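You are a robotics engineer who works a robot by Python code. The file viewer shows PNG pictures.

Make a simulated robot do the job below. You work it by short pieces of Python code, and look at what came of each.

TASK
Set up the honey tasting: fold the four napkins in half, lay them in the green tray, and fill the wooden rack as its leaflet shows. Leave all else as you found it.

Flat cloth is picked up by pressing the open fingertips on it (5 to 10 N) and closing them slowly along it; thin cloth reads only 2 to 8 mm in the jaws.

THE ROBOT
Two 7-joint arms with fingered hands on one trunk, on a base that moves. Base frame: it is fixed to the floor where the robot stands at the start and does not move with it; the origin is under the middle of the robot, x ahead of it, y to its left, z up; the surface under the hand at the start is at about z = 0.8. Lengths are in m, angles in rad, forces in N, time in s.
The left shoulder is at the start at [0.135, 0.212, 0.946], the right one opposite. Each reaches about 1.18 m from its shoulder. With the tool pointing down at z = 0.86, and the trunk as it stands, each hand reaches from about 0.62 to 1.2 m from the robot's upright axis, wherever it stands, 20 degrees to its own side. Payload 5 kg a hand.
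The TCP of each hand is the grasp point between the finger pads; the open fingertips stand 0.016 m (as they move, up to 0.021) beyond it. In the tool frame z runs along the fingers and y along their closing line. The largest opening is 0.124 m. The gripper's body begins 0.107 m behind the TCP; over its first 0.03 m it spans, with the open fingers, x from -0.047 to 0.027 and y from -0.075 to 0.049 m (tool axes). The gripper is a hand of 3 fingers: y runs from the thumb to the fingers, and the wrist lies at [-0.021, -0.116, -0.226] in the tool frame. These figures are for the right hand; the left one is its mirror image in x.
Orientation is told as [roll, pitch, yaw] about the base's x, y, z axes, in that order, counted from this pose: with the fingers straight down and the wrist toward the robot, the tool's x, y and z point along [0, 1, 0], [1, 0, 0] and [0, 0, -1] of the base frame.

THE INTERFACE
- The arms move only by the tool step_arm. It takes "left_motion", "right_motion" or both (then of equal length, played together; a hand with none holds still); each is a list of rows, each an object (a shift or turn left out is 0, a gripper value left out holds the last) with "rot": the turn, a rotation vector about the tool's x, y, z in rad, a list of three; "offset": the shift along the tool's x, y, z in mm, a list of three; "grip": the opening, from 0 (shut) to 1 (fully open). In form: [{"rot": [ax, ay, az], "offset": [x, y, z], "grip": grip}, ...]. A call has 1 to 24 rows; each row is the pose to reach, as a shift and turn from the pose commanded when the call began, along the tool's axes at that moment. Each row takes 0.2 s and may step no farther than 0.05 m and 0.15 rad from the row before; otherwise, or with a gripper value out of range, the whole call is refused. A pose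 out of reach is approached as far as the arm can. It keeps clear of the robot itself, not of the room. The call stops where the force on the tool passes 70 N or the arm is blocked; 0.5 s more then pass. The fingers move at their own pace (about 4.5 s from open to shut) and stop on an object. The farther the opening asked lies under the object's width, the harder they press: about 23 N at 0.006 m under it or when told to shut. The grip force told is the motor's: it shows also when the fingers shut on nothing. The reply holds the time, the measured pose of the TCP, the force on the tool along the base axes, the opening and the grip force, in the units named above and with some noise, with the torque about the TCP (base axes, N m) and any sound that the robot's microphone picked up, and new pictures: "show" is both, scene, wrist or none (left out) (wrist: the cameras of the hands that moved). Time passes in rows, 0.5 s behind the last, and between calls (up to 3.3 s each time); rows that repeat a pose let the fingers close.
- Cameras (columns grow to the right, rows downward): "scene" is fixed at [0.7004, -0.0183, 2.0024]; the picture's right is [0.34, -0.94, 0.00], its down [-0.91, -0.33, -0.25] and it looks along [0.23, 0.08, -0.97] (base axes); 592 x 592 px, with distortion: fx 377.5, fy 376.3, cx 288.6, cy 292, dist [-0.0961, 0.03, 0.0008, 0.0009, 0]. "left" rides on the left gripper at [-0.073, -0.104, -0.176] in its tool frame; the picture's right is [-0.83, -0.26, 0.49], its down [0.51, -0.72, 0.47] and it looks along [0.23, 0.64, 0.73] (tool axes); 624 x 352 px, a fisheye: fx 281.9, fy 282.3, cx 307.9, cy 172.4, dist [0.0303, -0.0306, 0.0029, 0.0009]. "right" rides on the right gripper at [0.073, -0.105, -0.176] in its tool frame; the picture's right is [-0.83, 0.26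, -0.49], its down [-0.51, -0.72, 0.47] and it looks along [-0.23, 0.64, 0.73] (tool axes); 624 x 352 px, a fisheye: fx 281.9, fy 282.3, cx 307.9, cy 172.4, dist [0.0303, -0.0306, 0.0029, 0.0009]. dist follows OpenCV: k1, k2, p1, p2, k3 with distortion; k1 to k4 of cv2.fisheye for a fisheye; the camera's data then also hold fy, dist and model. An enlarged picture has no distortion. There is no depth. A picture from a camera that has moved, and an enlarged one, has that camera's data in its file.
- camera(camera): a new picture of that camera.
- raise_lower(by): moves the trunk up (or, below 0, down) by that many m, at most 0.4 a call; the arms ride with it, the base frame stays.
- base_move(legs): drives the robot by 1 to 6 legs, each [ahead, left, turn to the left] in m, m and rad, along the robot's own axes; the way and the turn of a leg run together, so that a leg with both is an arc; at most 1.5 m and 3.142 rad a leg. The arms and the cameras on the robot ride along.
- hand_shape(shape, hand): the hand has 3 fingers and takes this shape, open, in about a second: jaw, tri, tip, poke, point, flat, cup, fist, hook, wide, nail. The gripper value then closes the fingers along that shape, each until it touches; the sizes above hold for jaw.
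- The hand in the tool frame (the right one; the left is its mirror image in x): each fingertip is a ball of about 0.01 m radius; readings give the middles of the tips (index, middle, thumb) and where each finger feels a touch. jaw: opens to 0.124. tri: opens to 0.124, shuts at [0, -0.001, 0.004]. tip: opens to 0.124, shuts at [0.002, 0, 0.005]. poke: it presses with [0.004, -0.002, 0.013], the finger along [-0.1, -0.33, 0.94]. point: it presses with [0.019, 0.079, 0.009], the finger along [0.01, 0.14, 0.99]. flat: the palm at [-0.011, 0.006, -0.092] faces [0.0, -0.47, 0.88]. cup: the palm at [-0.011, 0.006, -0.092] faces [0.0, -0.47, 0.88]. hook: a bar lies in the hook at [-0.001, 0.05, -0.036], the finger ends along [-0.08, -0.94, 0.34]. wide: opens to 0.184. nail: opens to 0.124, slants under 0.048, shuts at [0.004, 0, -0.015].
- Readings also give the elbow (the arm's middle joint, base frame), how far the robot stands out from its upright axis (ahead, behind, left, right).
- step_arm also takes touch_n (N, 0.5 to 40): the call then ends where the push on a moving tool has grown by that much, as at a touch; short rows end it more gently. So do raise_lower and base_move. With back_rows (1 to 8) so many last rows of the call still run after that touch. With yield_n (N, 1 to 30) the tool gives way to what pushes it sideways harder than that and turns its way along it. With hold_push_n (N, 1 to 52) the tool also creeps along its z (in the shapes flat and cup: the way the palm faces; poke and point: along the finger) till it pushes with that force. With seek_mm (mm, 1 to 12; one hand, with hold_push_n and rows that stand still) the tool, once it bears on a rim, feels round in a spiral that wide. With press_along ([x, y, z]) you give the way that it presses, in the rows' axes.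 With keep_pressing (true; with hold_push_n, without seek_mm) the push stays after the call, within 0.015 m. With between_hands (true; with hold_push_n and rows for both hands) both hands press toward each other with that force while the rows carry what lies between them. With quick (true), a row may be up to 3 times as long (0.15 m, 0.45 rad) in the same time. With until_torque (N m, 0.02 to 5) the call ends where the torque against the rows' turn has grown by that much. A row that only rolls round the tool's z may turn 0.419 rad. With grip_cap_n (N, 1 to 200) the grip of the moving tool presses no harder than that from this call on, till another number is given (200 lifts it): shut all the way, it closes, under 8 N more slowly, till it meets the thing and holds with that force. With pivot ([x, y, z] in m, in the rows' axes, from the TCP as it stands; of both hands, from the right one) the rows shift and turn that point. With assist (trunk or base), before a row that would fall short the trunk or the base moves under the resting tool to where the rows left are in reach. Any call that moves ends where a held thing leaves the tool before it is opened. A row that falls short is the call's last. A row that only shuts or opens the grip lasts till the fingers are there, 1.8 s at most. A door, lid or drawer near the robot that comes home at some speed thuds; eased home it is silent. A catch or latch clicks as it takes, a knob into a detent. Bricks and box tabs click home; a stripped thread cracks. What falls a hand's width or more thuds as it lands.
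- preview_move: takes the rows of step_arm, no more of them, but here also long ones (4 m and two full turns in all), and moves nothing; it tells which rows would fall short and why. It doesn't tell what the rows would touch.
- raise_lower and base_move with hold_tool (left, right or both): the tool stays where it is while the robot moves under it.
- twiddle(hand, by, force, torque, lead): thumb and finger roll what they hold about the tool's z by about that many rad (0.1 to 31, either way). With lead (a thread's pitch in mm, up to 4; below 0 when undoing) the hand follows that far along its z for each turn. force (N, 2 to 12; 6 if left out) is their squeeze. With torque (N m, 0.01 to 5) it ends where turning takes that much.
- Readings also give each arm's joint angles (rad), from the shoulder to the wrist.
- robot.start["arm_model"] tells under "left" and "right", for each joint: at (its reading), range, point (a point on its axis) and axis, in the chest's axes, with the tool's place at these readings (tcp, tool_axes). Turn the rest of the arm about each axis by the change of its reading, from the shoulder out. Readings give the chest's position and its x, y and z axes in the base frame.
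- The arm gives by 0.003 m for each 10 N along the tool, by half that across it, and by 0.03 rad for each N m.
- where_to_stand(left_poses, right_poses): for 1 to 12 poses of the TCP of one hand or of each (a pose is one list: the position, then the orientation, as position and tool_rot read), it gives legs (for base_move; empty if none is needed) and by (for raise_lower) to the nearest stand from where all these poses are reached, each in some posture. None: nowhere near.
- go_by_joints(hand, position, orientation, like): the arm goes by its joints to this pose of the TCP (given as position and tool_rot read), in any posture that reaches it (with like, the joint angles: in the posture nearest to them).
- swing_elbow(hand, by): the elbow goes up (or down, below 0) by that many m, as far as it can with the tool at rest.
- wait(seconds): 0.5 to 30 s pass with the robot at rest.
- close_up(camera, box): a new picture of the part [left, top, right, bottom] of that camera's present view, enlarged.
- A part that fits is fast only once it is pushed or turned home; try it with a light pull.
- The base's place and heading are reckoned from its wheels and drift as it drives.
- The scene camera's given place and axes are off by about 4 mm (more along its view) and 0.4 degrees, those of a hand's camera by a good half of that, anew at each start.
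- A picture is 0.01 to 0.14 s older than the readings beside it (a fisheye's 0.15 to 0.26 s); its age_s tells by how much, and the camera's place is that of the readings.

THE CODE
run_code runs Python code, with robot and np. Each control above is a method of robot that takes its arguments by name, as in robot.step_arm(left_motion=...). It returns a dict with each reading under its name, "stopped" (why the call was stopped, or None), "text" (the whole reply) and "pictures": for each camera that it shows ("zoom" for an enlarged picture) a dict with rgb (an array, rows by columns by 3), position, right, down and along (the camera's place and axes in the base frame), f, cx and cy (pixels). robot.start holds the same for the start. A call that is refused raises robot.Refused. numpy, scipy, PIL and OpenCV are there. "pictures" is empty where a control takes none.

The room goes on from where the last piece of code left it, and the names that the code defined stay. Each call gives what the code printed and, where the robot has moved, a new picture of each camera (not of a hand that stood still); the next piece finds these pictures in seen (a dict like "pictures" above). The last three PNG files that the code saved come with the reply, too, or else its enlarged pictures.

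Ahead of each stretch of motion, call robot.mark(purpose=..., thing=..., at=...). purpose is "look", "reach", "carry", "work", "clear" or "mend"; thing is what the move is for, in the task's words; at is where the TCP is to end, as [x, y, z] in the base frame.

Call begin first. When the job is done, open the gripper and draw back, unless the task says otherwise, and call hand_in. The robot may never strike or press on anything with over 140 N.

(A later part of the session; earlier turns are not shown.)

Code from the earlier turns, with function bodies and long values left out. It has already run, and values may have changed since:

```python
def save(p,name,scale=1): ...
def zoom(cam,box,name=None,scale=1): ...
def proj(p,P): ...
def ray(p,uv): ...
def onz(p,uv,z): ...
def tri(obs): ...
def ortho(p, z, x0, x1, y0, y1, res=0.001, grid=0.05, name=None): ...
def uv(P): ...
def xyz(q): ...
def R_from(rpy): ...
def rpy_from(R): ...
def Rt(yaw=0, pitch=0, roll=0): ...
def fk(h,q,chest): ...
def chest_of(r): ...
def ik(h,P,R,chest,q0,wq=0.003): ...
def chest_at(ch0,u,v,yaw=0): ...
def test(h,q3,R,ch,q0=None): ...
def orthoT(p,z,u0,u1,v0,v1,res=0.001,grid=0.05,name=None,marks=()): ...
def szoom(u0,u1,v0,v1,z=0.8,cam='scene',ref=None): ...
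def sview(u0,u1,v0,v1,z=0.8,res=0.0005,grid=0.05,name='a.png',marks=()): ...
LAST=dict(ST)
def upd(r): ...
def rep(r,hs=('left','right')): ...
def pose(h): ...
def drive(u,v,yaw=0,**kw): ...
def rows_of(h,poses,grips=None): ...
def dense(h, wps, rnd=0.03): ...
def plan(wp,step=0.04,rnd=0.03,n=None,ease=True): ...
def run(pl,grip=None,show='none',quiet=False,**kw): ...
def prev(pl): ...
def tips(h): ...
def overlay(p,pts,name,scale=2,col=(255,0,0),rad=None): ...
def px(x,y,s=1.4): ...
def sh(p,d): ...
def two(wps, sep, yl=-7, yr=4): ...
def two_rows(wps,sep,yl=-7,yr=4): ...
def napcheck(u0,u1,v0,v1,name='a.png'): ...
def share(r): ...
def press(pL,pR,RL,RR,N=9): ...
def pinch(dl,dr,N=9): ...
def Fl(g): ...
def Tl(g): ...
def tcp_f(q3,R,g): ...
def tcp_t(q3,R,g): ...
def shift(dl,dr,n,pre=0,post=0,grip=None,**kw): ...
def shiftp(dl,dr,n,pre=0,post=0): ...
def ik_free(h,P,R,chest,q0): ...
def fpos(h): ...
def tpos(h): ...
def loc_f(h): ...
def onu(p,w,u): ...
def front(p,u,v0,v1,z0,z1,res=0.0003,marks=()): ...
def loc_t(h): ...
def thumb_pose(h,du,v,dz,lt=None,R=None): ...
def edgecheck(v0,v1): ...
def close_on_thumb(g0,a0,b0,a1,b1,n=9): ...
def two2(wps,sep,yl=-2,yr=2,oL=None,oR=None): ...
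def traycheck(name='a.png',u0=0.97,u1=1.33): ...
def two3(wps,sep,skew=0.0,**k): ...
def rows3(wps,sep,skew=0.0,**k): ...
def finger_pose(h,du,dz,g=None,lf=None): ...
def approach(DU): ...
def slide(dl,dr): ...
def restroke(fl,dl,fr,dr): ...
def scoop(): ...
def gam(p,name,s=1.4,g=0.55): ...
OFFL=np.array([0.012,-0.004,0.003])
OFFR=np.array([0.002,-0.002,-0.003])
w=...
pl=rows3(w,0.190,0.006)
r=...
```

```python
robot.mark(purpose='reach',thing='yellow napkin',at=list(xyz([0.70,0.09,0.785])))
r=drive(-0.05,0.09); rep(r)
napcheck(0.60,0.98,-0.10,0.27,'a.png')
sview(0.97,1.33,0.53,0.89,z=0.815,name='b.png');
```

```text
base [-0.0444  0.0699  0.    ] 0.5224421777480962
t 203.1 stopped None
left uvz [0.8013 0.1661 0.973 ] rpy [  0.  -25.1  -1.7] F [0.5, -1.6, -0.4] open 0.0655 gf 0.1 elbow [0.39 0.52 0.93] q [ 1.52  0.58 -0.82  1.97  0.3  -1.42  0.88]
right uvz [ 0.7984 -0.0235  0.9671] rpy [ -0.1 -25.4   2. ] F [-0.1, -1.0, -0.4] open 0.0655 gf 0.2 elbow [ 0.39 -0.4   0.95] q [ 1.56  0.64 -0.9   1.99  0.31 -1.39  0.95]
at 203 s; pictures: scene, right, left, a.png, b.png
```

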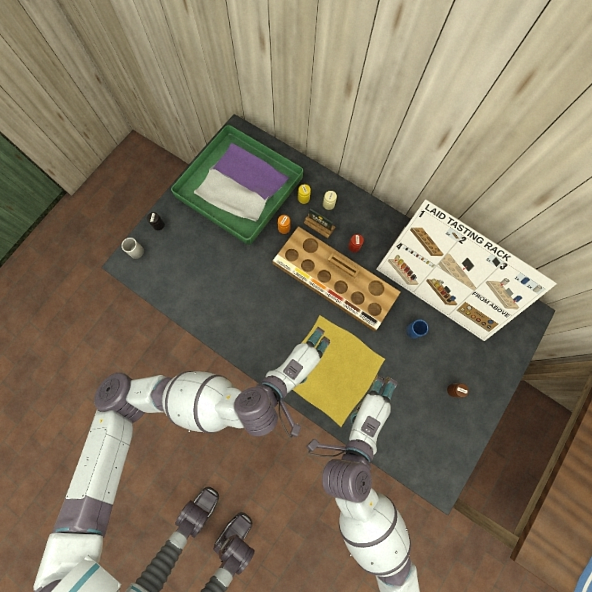

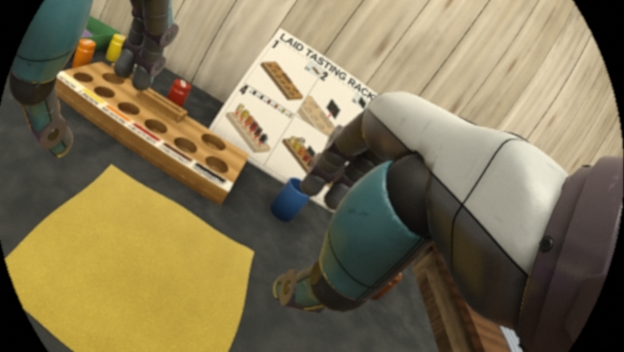

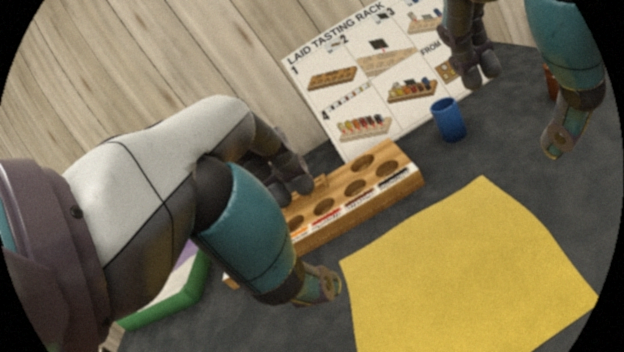

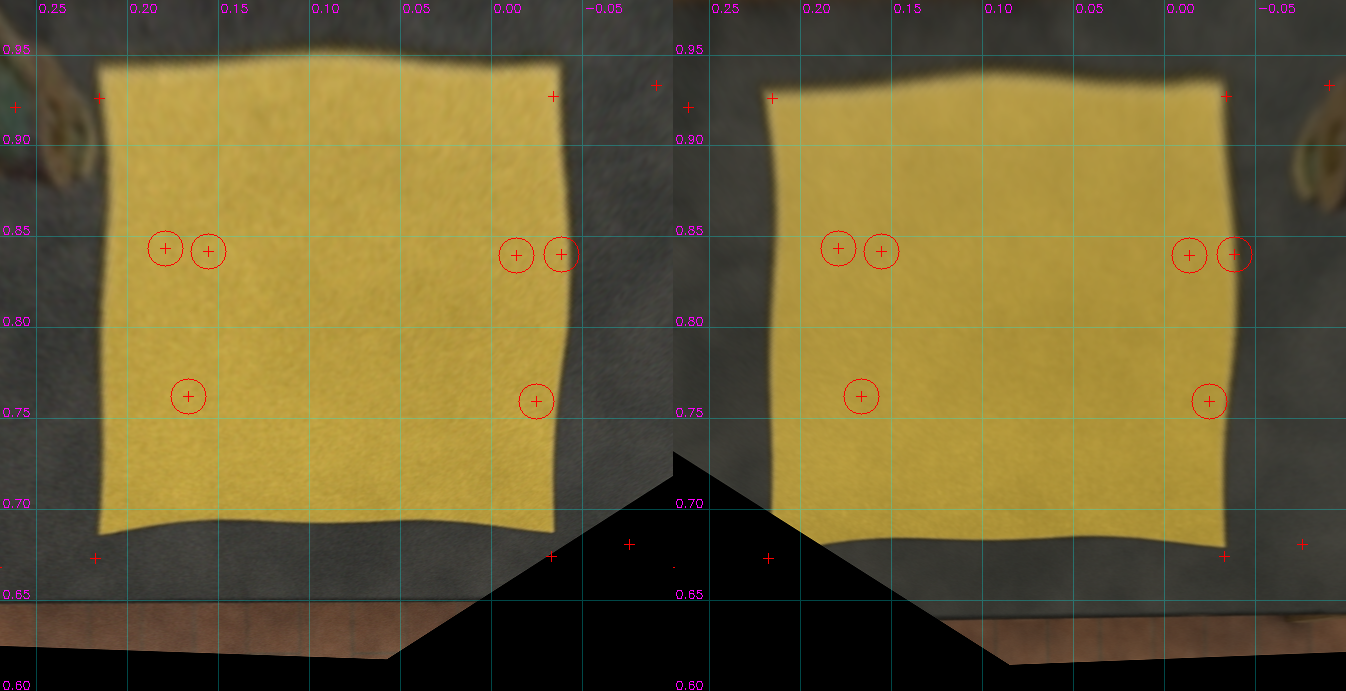

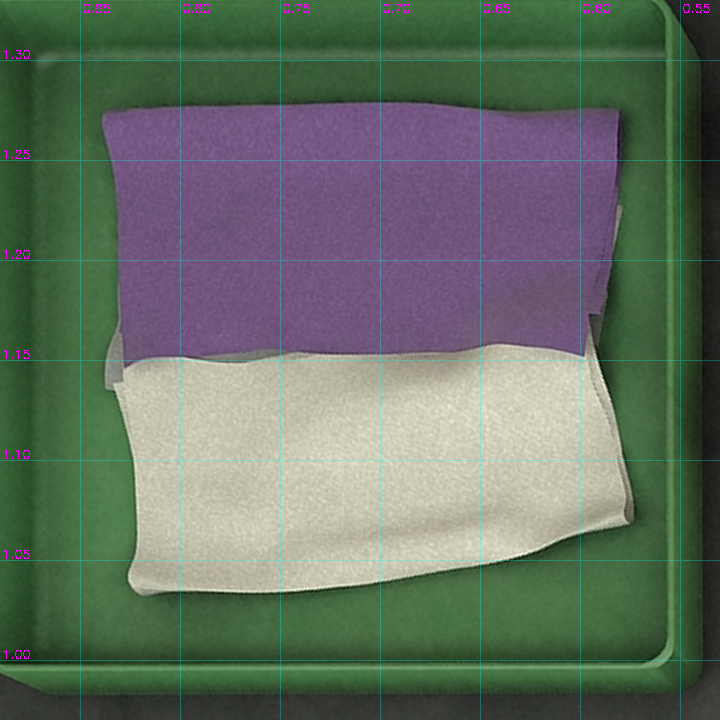

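```python
EDGE={'left':np.array([0.6475,0.802]),'right':np.array([0.647,0.796])}
VT={'left':0.187,'right':-0.005}
G=0.6
pl=approach({'left':0.091,'right':0.091}); print(len(pl['left']))
for P,R in pl['left']: print(np.round(uv(P+R@Tl(G))[[0,2]]-EDGE['left'],3),end=' ')
r=prev(pl)
if 'every row is in reach' in r['text']:
    r=run(pl,grip=G); print(fpos('left'),fpos('right'),tpos('left'),tpos('right'))
    tp=uv(np.r_[tips('left'),tips('right')])
    sview(0.58,0.78,-0.08,0.26,z=0.82,res=0.0003,name='c.png',marks=[tuple(a[:2])+(0.01,) for a in tp])
```

```text
16
[0.104 0.143] [0.088 0.133] [0.063 0.119] [0.039 0.105] [0.015 0.09 ] [-0.005  0.071] [-0.023  0.049] [-0.041  0.027] [-0.058  0.006] [-0.069 -0.017] [-0.058 -0.041] [-0.038 -0.06 ] [-0.011 -0.062] [ 0.018 -0.063] [ 0.037 -0.063] [ 0.046 -0.063] every row is in reach
left fingertips at the last pose, as now bent (base frame): [[0.758, -0.022, 0.818], [0.765, 0.001, 0.819], [0.72, 0.0, 0.741]]
right fingertips at the last pose, as now bent (base frame): [[0.712, -0.19, 0.813], [0.706, -0.214, 0.813], [0.668, -0.188, 0.735]]
t 206.7 stopped None
left uvz [0.7124 0.1882 0.7826] rpy [  0.1 -61.9  -2.2] F [1.3, -2.3, -1.4] open 0.0739 gf 0.0 elbow [0.19 0.57 0.8 ] q [ 0.94  0.71 -0.95  2.   -1.04 -0.94  1.64]
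right uvz [ 0.7121 -0.0058  0.7765] rpy [  0.5 -61.9   1.7] F [-0.7, -1.9, -1.4] open 0.0742 gf 0.1 elbow [ 0.24 -0.42  0.81] q [ 1.07  0.69 -1.13  1.98 -1.02 -1.08  1.67]
{"left joints allow a turn about the tool's z of": [5.411, -3.142], "right joints allow a turn about the tool's z of": [3.142, -5.411]}
[0.7384 0.1907 0.8219] [ 0.7385 -0.0084  0.8157] [0.6932 0.1889 0.7384] [ 0.6928 -0.006   0.7338]
at 207 s; pictures: scene, right, left, c.png
```

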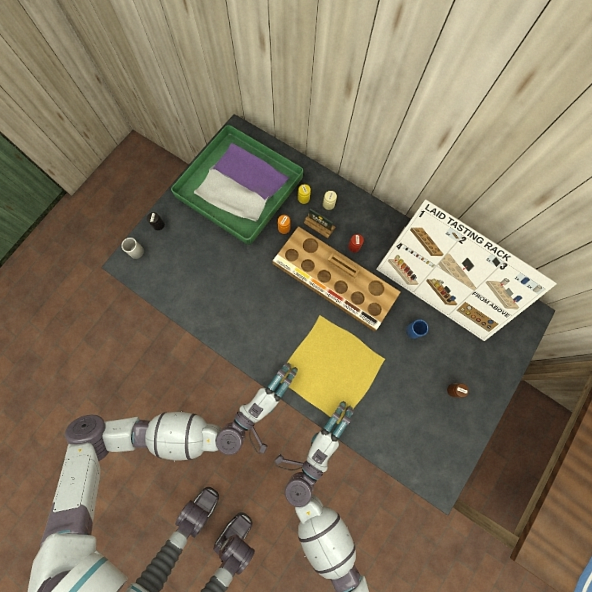

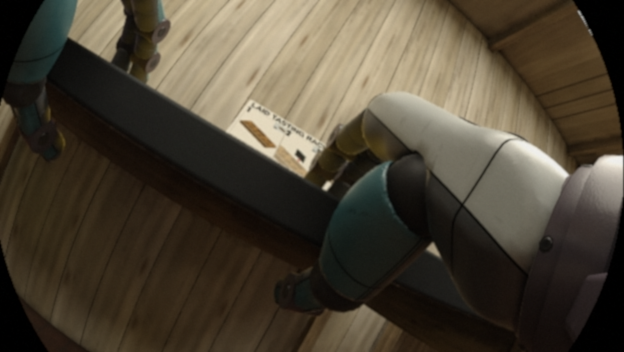

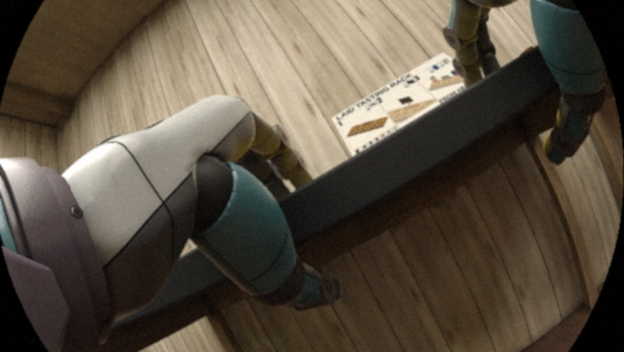

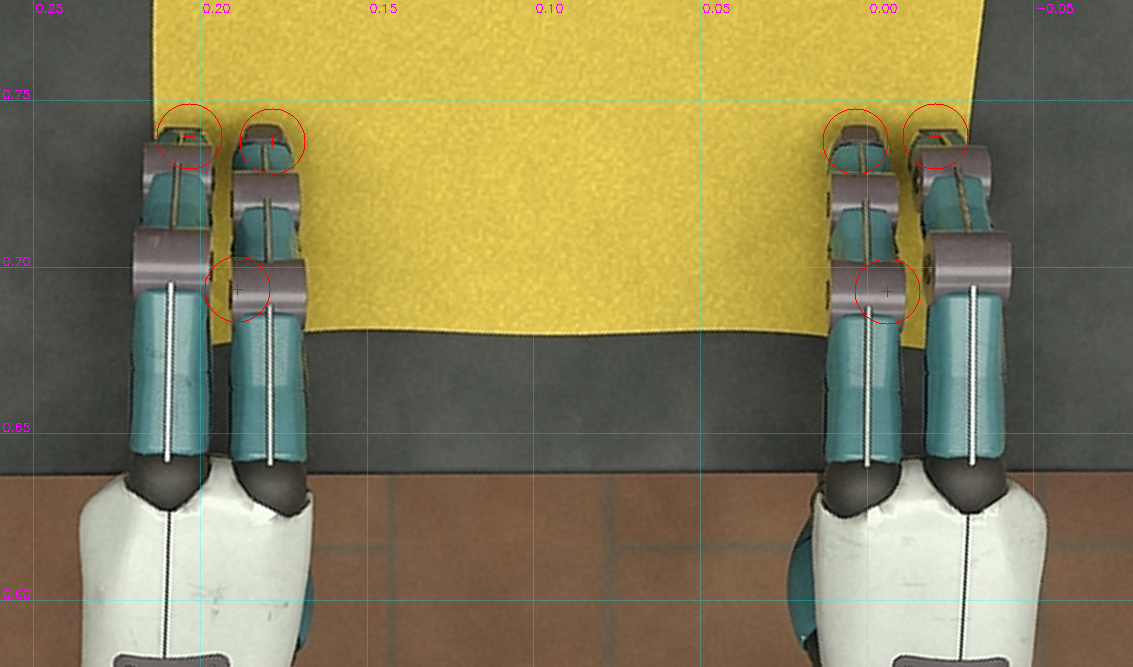

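```python
EDGE={'left':np.array([0.6445,0.802]),'right':np.array([0.644,0.796])}
robot.mark(purpose='work',thing='yellow napkin',at=list(xyz([0.63,0.09,0.81])))
r=slide(0.083,0.083)
edgecheck(-0.08,0.26)
sview(0.58,0.90,-0.08,0.26,z=0.80,res=0.0004,name='c.png');
```

```text
t 209.8 stopped None
left uvz [0.6306 0.1884 0.7715] rpy [  0.2 -62.3  -2.2] F [4.8, -4.4, 7.0] open 0.0751 gf 0.1 elbow [0.14 0.59 0.79] q [ 0.78  0.75 -0.94  2.13 -1.15 -1.    1.64]
right uvz [ 0.6301 -0.0056  0.7674] rpy [  0.4 -62.2   1.8] F [4.5, -1.8, 7.2] open 0.0754 gf 0.1 elbow [ 0.19 -0.44  0.8 ] q [ 0.93  0.73 -1.13  2.11 -1.13 -1.15  1.65]
{'right_touch': [[0.0083, 0.039, 0.0087], None, None], "left joints allow a turn about the tool's z of": [5.061, -3.316], "right joints allow a turn about the tool's z of": [3.142, -5.061]}
[0.6563 0.1909 0.811 ] [ 0.6565 -0.0078  0.8064] [0.6117 0.1891 0.7272] [ 0.6114 -0.006   0.7223] [[-0.0089, 0.0469, 0.0039], [0.016, 0.0469, 0.0048], [0.0, -0.048, 0.0039]] [[0.0092, 0.0465, 0.0052], [-0.0154, 0.047, 0.0049], [0.0001, -0.0486, 0.0045]]
at 210 s; pictures: scene, right, left, a.png, b.png, c.png
```

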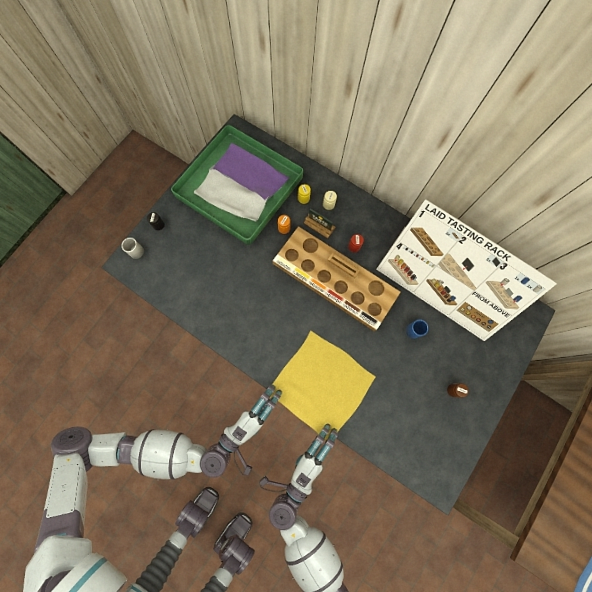

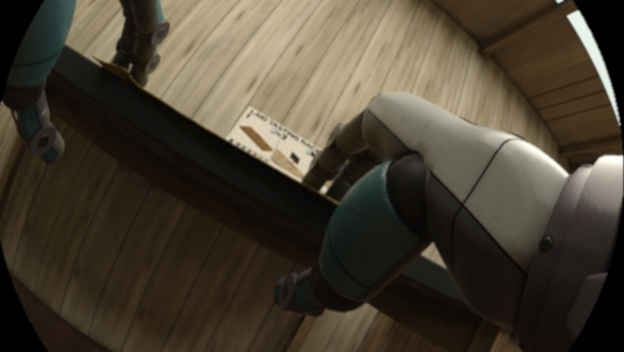

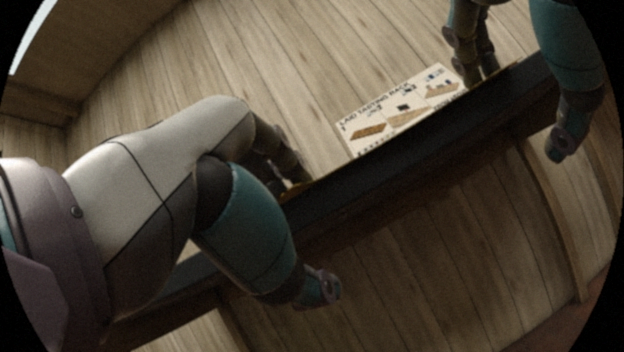

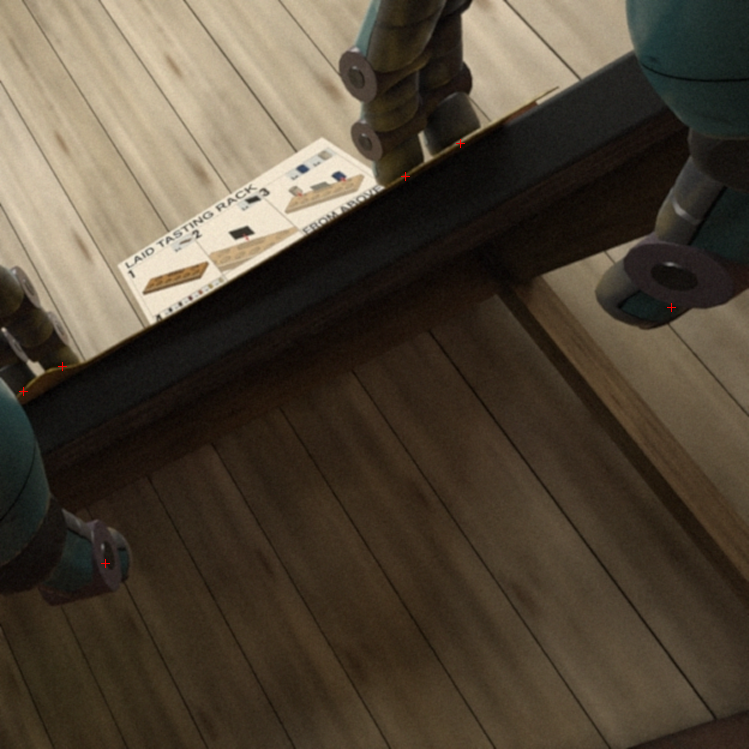

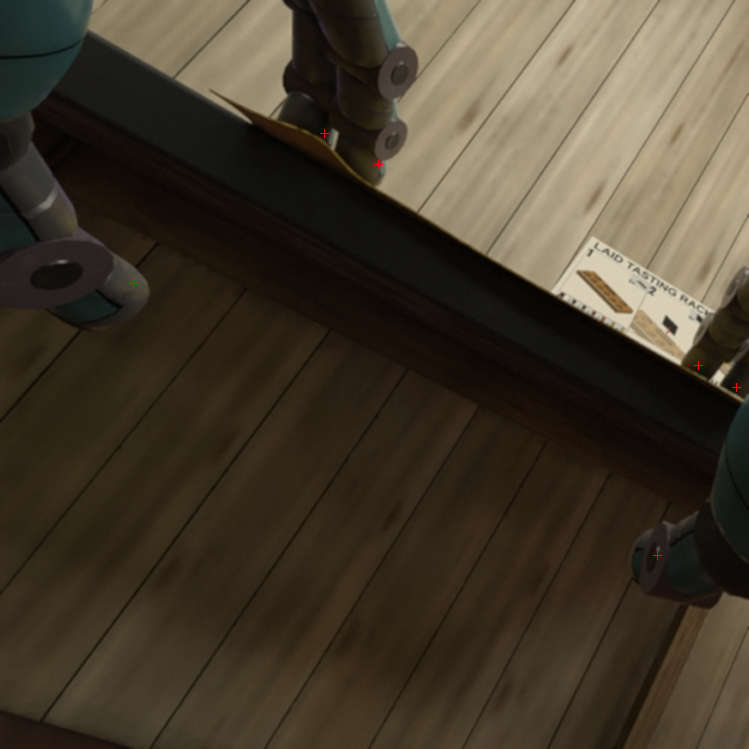

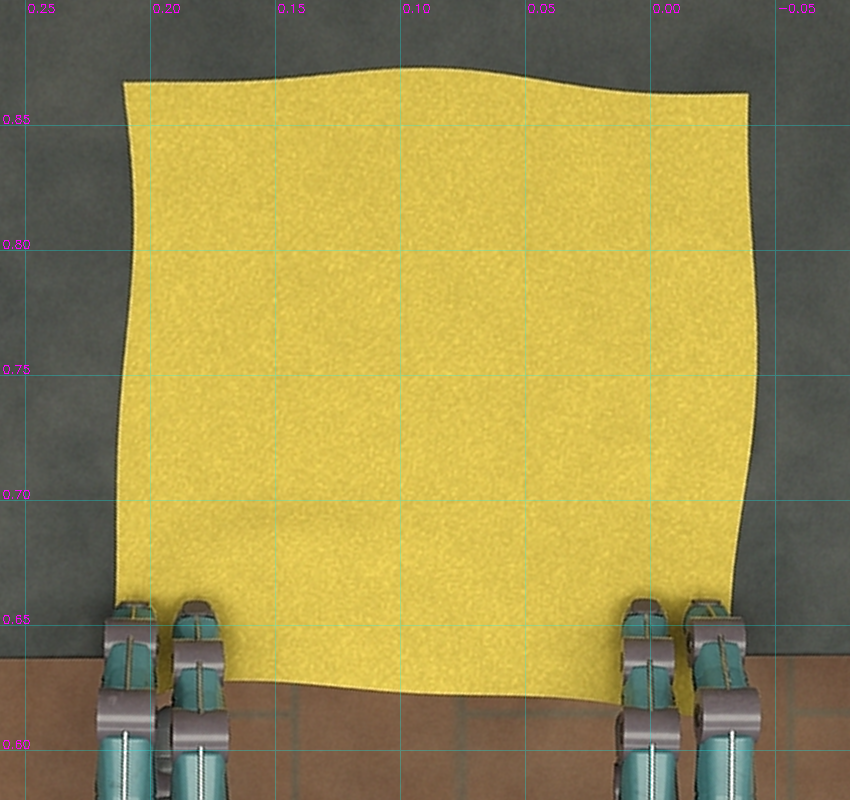

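```python
print(EDGE,VT,OFFL,OFFR)
for h in ['left','right']:
    print(h, fpos(h), tpos(h))
```

```text
{'left': array([0.6445, 0.802 ]), 'right': array([0.644, 0.796])} {'left': 0.187, 'right': -0.005} [ 0.012 -0.004  0.003] [ 0.002 -0.002 -0.003]
left [0.6563 0.1909 0.811 ] [0.6117 0.1891 0.7272]
right [ 0.6565 -0.0078  0.8064] [ 0.6114 -0.006   0.7223]
at 210 s; pictures: none, as the robot has not moved
```

```python
edgecheck(-0.08,0.26)
print(LAST['left_wrist_force'],LAST['right_wrist_force'],LAST['left_opening'],LAST['right_opening'])
```

```text
[4.8, -4.4, 7.0] [4.5, -1.8, 7.2] 0.0751 0.0754
at 210 s; pictures: a.png, b.png, c.png
```

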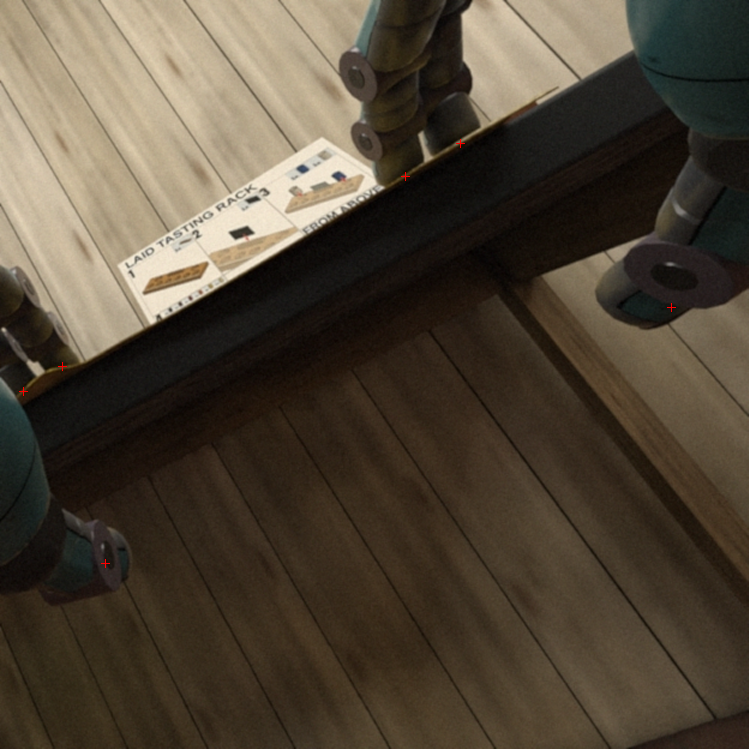

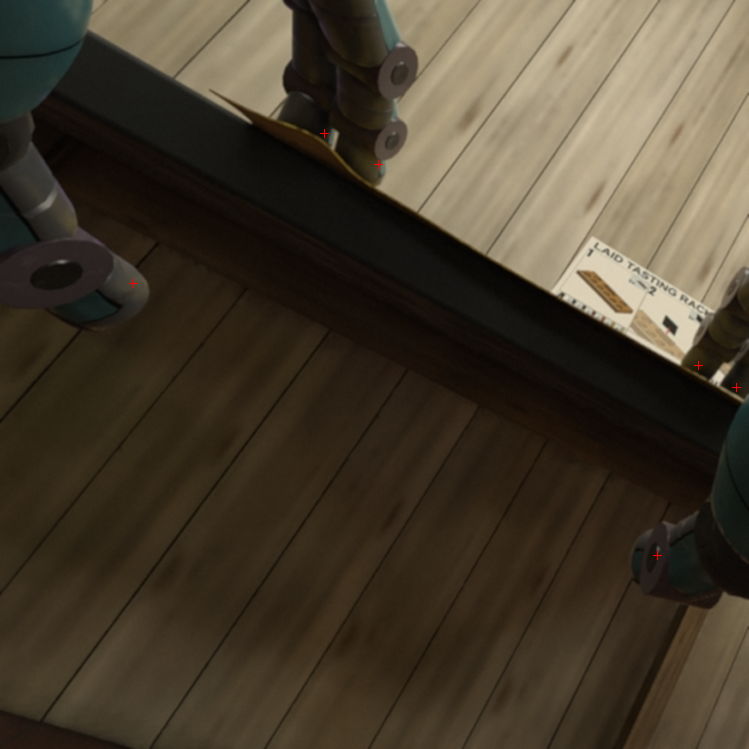

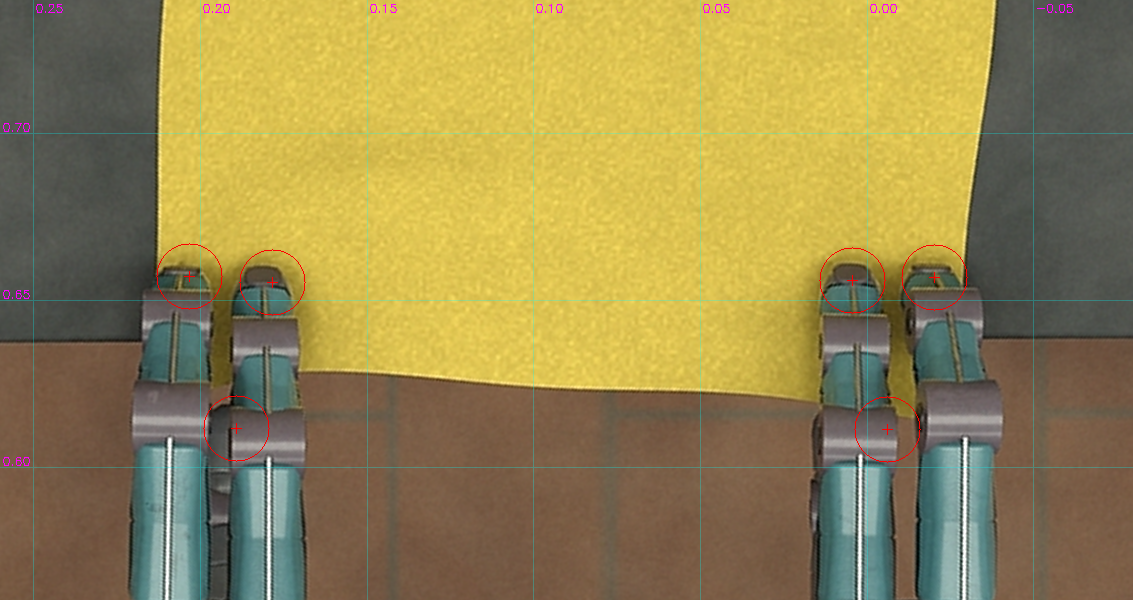

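```python
robot.mark(purpose='work',thing='yellow napkin',at=[float(a) for a in pose('left')[0]+xyz([-0.009,0,0])])
r=shift([-0.0095,0,0],[-0.005,0,0],3)
print(fpos('left'),fpos('right'),tpos('left'),tpos('right'))
edgecheck(-0.08,0.26)
```

```text
t 210.9 stopped None
left uvz [0.6212 0.1884 0.772 ] rpy [  0.2 -62.4  -2.3] F [6.4, -3.9, 6.1] open 0.0748 gf 0.1 elbow [0.13 0.59 0.79] q [ 0.77  0.76 -0.94  2.15 -1.16 -1.01  1.64]
right uvz [ 0.6248 -0.0056  0.7674] rpy [  0.5 -62.2   1.7] F [2.3, -2.7, 6.2] open 0.0754 gf 0.0 elbow [ 0.19 -0.44  0.8 ] q [ 0.92  0.74 -1.13  2.12 -1.13 -1.15  1.65]
{'right_touch': [[0.0088, 0.0376, 0.0096], None, None], "left joints allow a turn about the tool's z of": [4.887, -3.316], "right joints allow a turn about the tool's z of": [3.142, -5.061]}
[0.6474 0.1909 0.8116] [ 0.6502 -0.0078  0.8059] [0.6024 0.1892 0.7277] [ 0.6061 -0.006   0.7223]
at 212 s; pictures: scene, right, left, a.png, b.png, c.png
```

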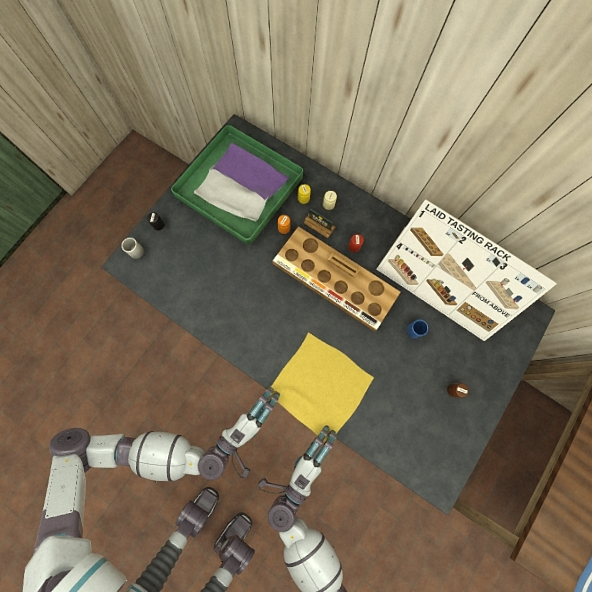

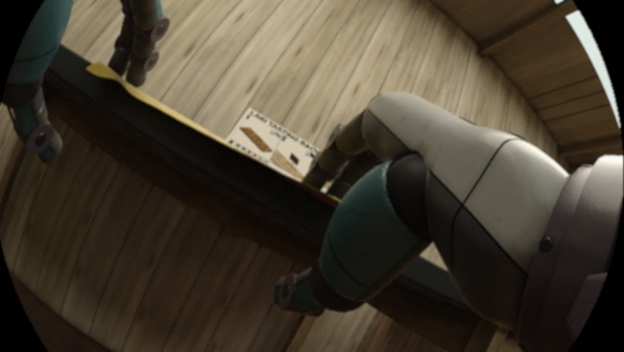

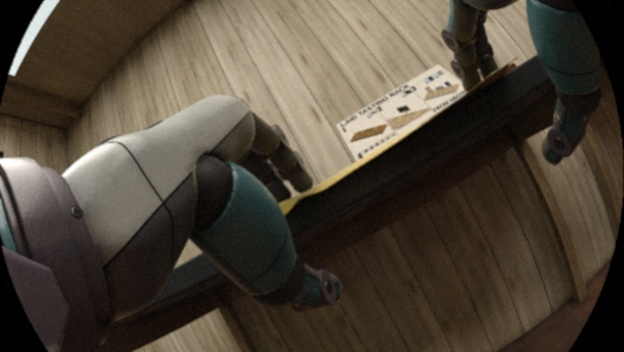

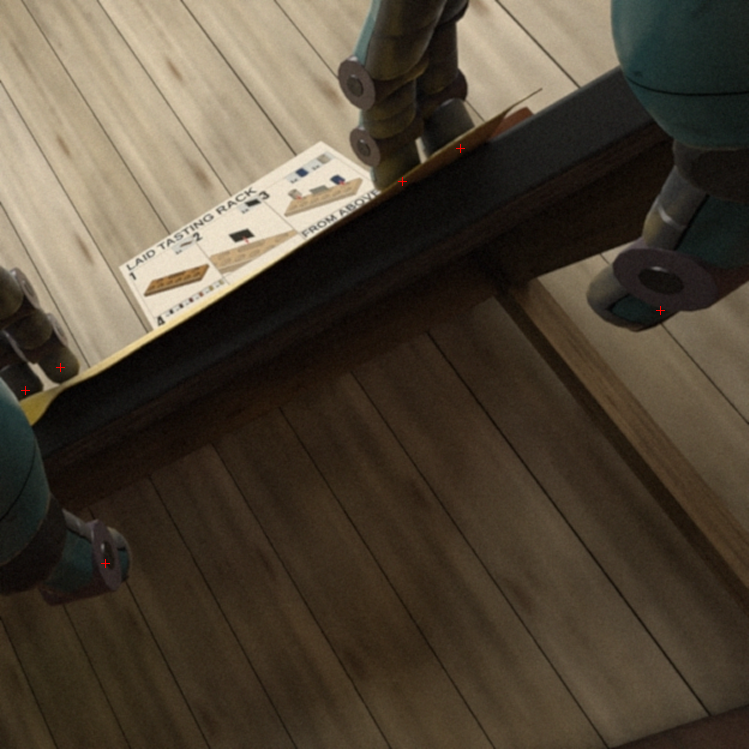

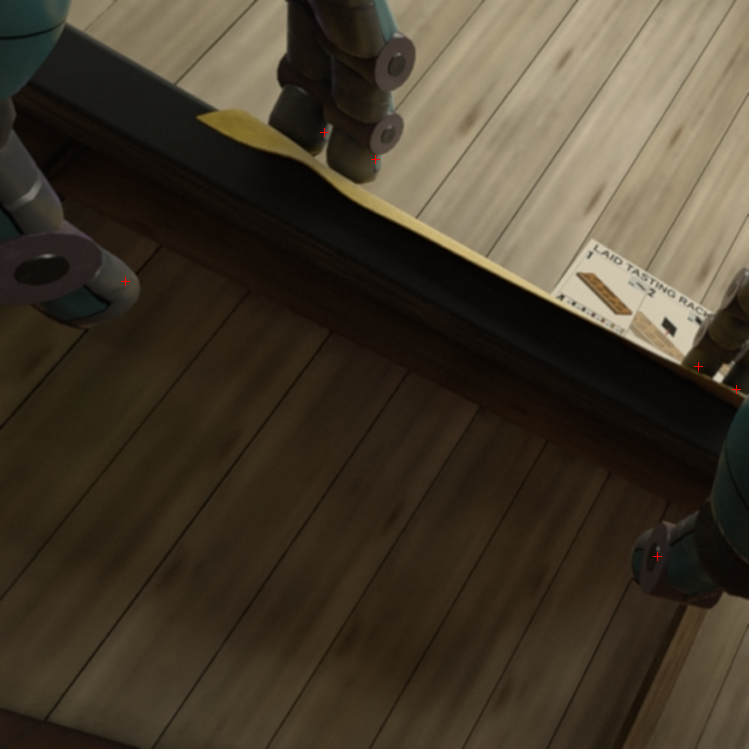

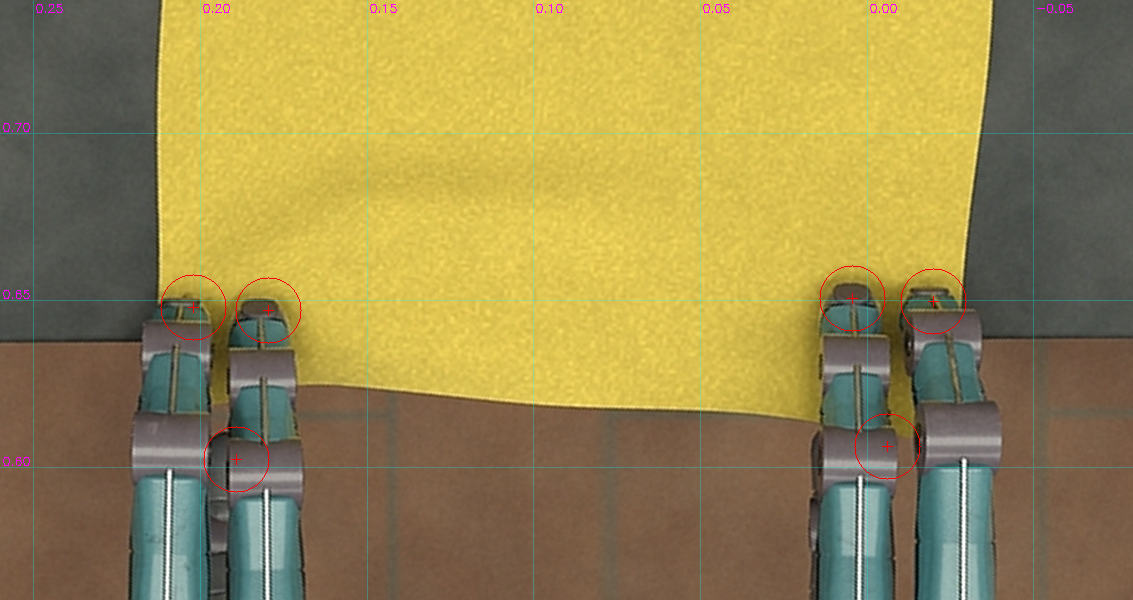

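```python
P,R=pose('left')
robot.mark(purpose='work',thing='yellow napkin',at=[float(a) for a in P+xyz([0.008,0,0])])
ds=[(0.001,0.008),(0.009,0.011),(0.016,0.008),(0.017,0.002),(0.017,-0.0008),(0.017,-0.0008),(0.014,-0.0008),(0.011,-0.0008),(0.008,-0.0008)]
r=run({'left':[(P+xyz([a,0,b]),R) for a,b in ds]})
print(fpos('left'),fpos('right'),tpos('left'),tpos('right'))
edgecheck(-0.08,0.26)
```

```text
t 213.8 stopped None
left uvz [0.6289 0.1881 0.7702] rpy [  0.1 -62.3  -1.9] F [5.7, -2.8, 4.7] open 0.076 gf 0.2 elbow [0.13 0.59 0.79] q [ 0.78  0.75 -0.94  2.13 -1.15 -1.    1.64]
{"left joints allow a turn about the tool's z of": [5.061, -3.316]}
[0.6559 0.1912 0.8122] [ 0.65   -0.0087  0.8066] [0.61   0.1888 0.7259] [ 0.6052 -0.0059  0.7222]
at 214 s; pictures: scene, left, a.png, b.png, c.png
```

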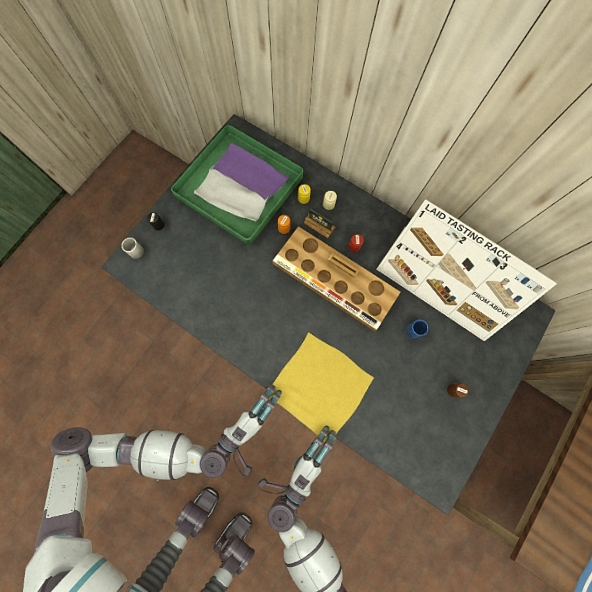

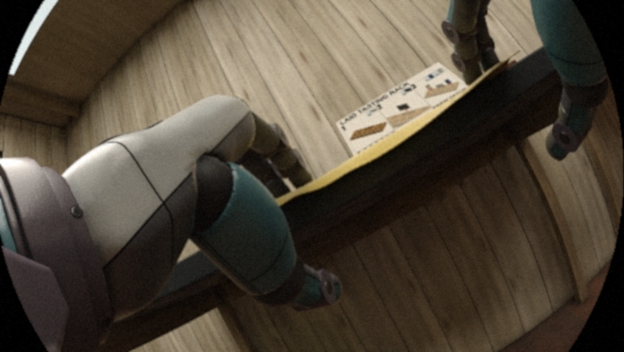

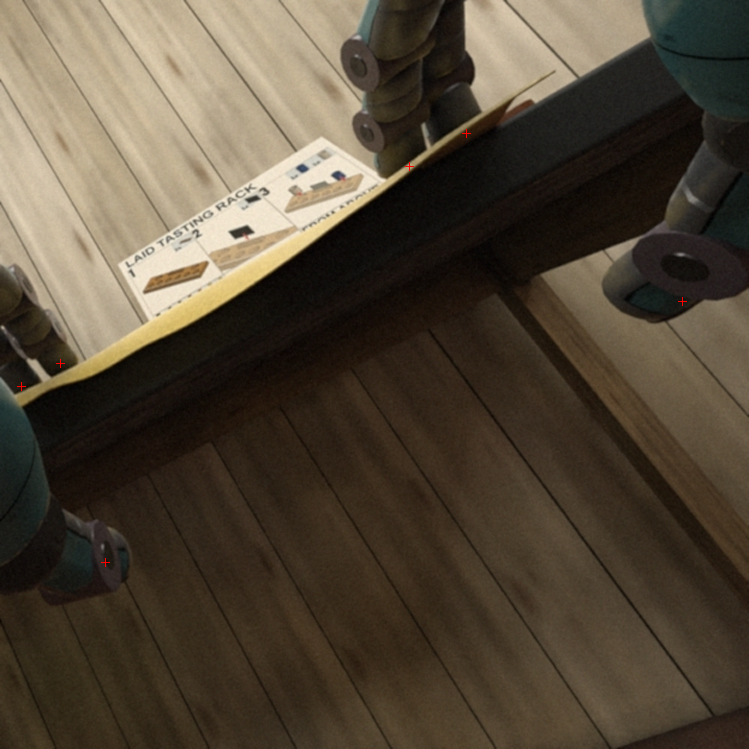

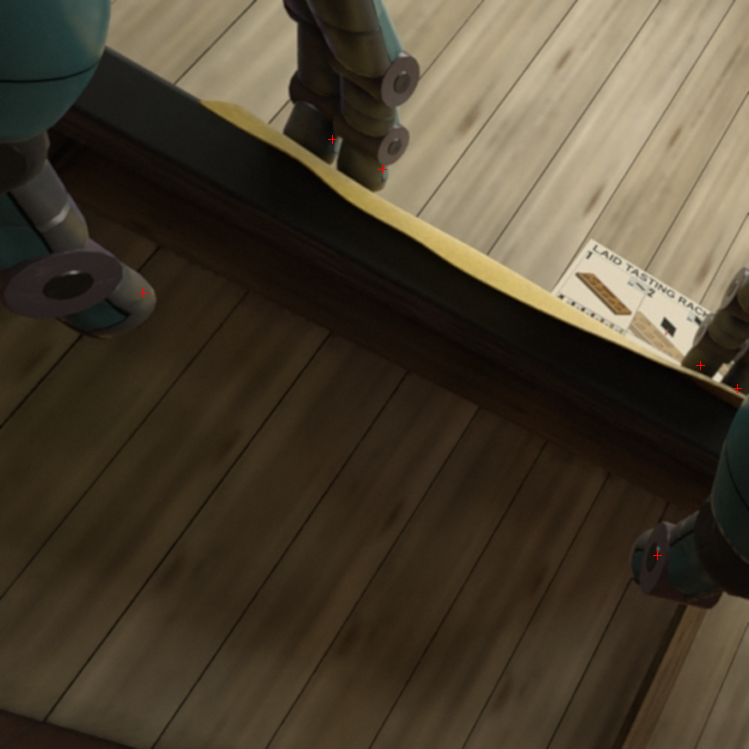

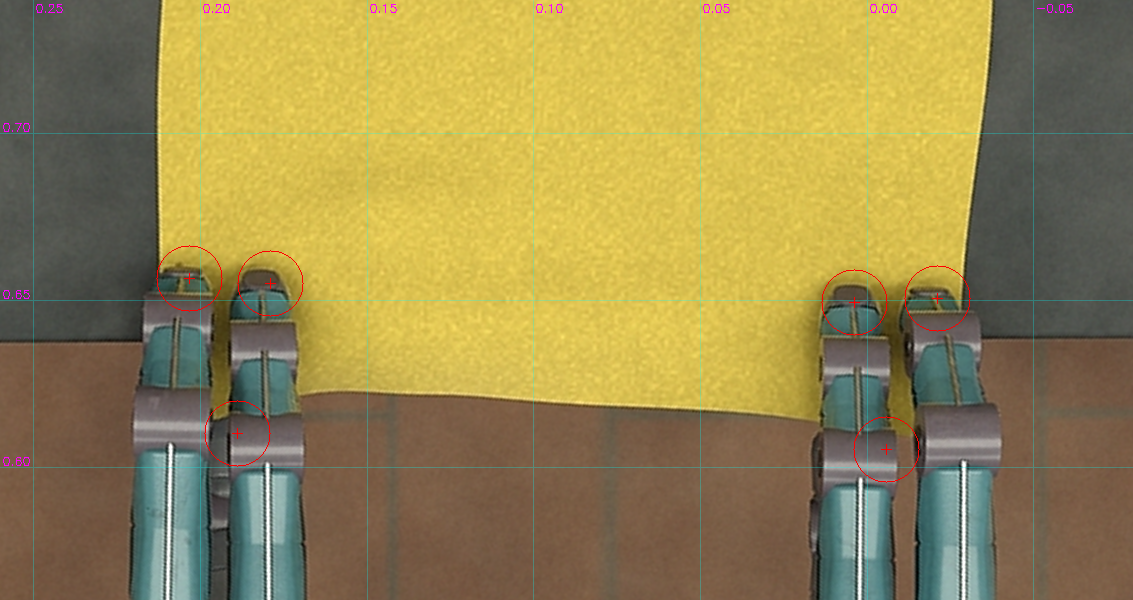

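```python
def scoop2():
    ps={}
    for h in('left','right'):
        P,R=pose(h); t0=tpos(h); a0=t0[0]-EDGE[h][0]
        lt0=loc_t(h); lt1=np.array([lt0[0],-0.0365,0.004])
        comp=xyz([0.0015,0,0.0015])
        path=[(a0+0.002,-0.058,0.15),(a0+0.012,-0.049,0.4),(-0.014,-0.045,0.65),(-0.004,-0.043,0.9),(-0.005,-0.039,1),(-0.011,-0.034,1),(-0.015,-0.027,1),(-0.016,-0.019,1),(-0.016,-0.012,1)]
        ps[h]=[]
        for a,b,k in path:
            p,R_=thumb_pose(h,a,VT[h],b,lt0+(lt1-lt0)*k); ps[h].append((p+comp,R_))
    r=run(ps,grip=0.42); print(tpos('left'),tpos('right')); return r
robot.mark(purpose='reach',thing='yellow napkin',at=[float(a) for a in thumb_pose('left',-0.016,VT['left'],-0.012)[0]])
r=scoop2()
edgecheck(-0.08,0.26)
```

```text
t 216.0 stopped None
left uvz [0.6428 0.1866 0.8225] rpy [  0.2 -62.   -2.2] F [1.4, -1.9, -1.6] open 0.0513 gf 0.1 elbow [0.16 0.59 0.8 ] q [ 0.85  0.76 -0.92  2.21 -1.01 -1.02  1.53]
right uvz [ 0.6436 -0.0046  0.8165] rpy [ -0.1 -61.8   2.2] F [-0.7, -1.6, -1.3] open 0.0522 gf 0.1 elbow [ 0.21 -0.44  0.81] q [ 0.99  0.74 -1.1   2.18 -1.01 -1.15  1.55]
{"left joints allow a turn about the tool's z of": [5.061, -3.142], "right joints allow a turn about the tool's z of": [3.142, -5.061]}
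[0.6291 0.1868 0.7883] [ 0.6301 -0.0055  0.7821]
at 216 s; pictures: scene, right, left, a.png, b.png, c.png
```

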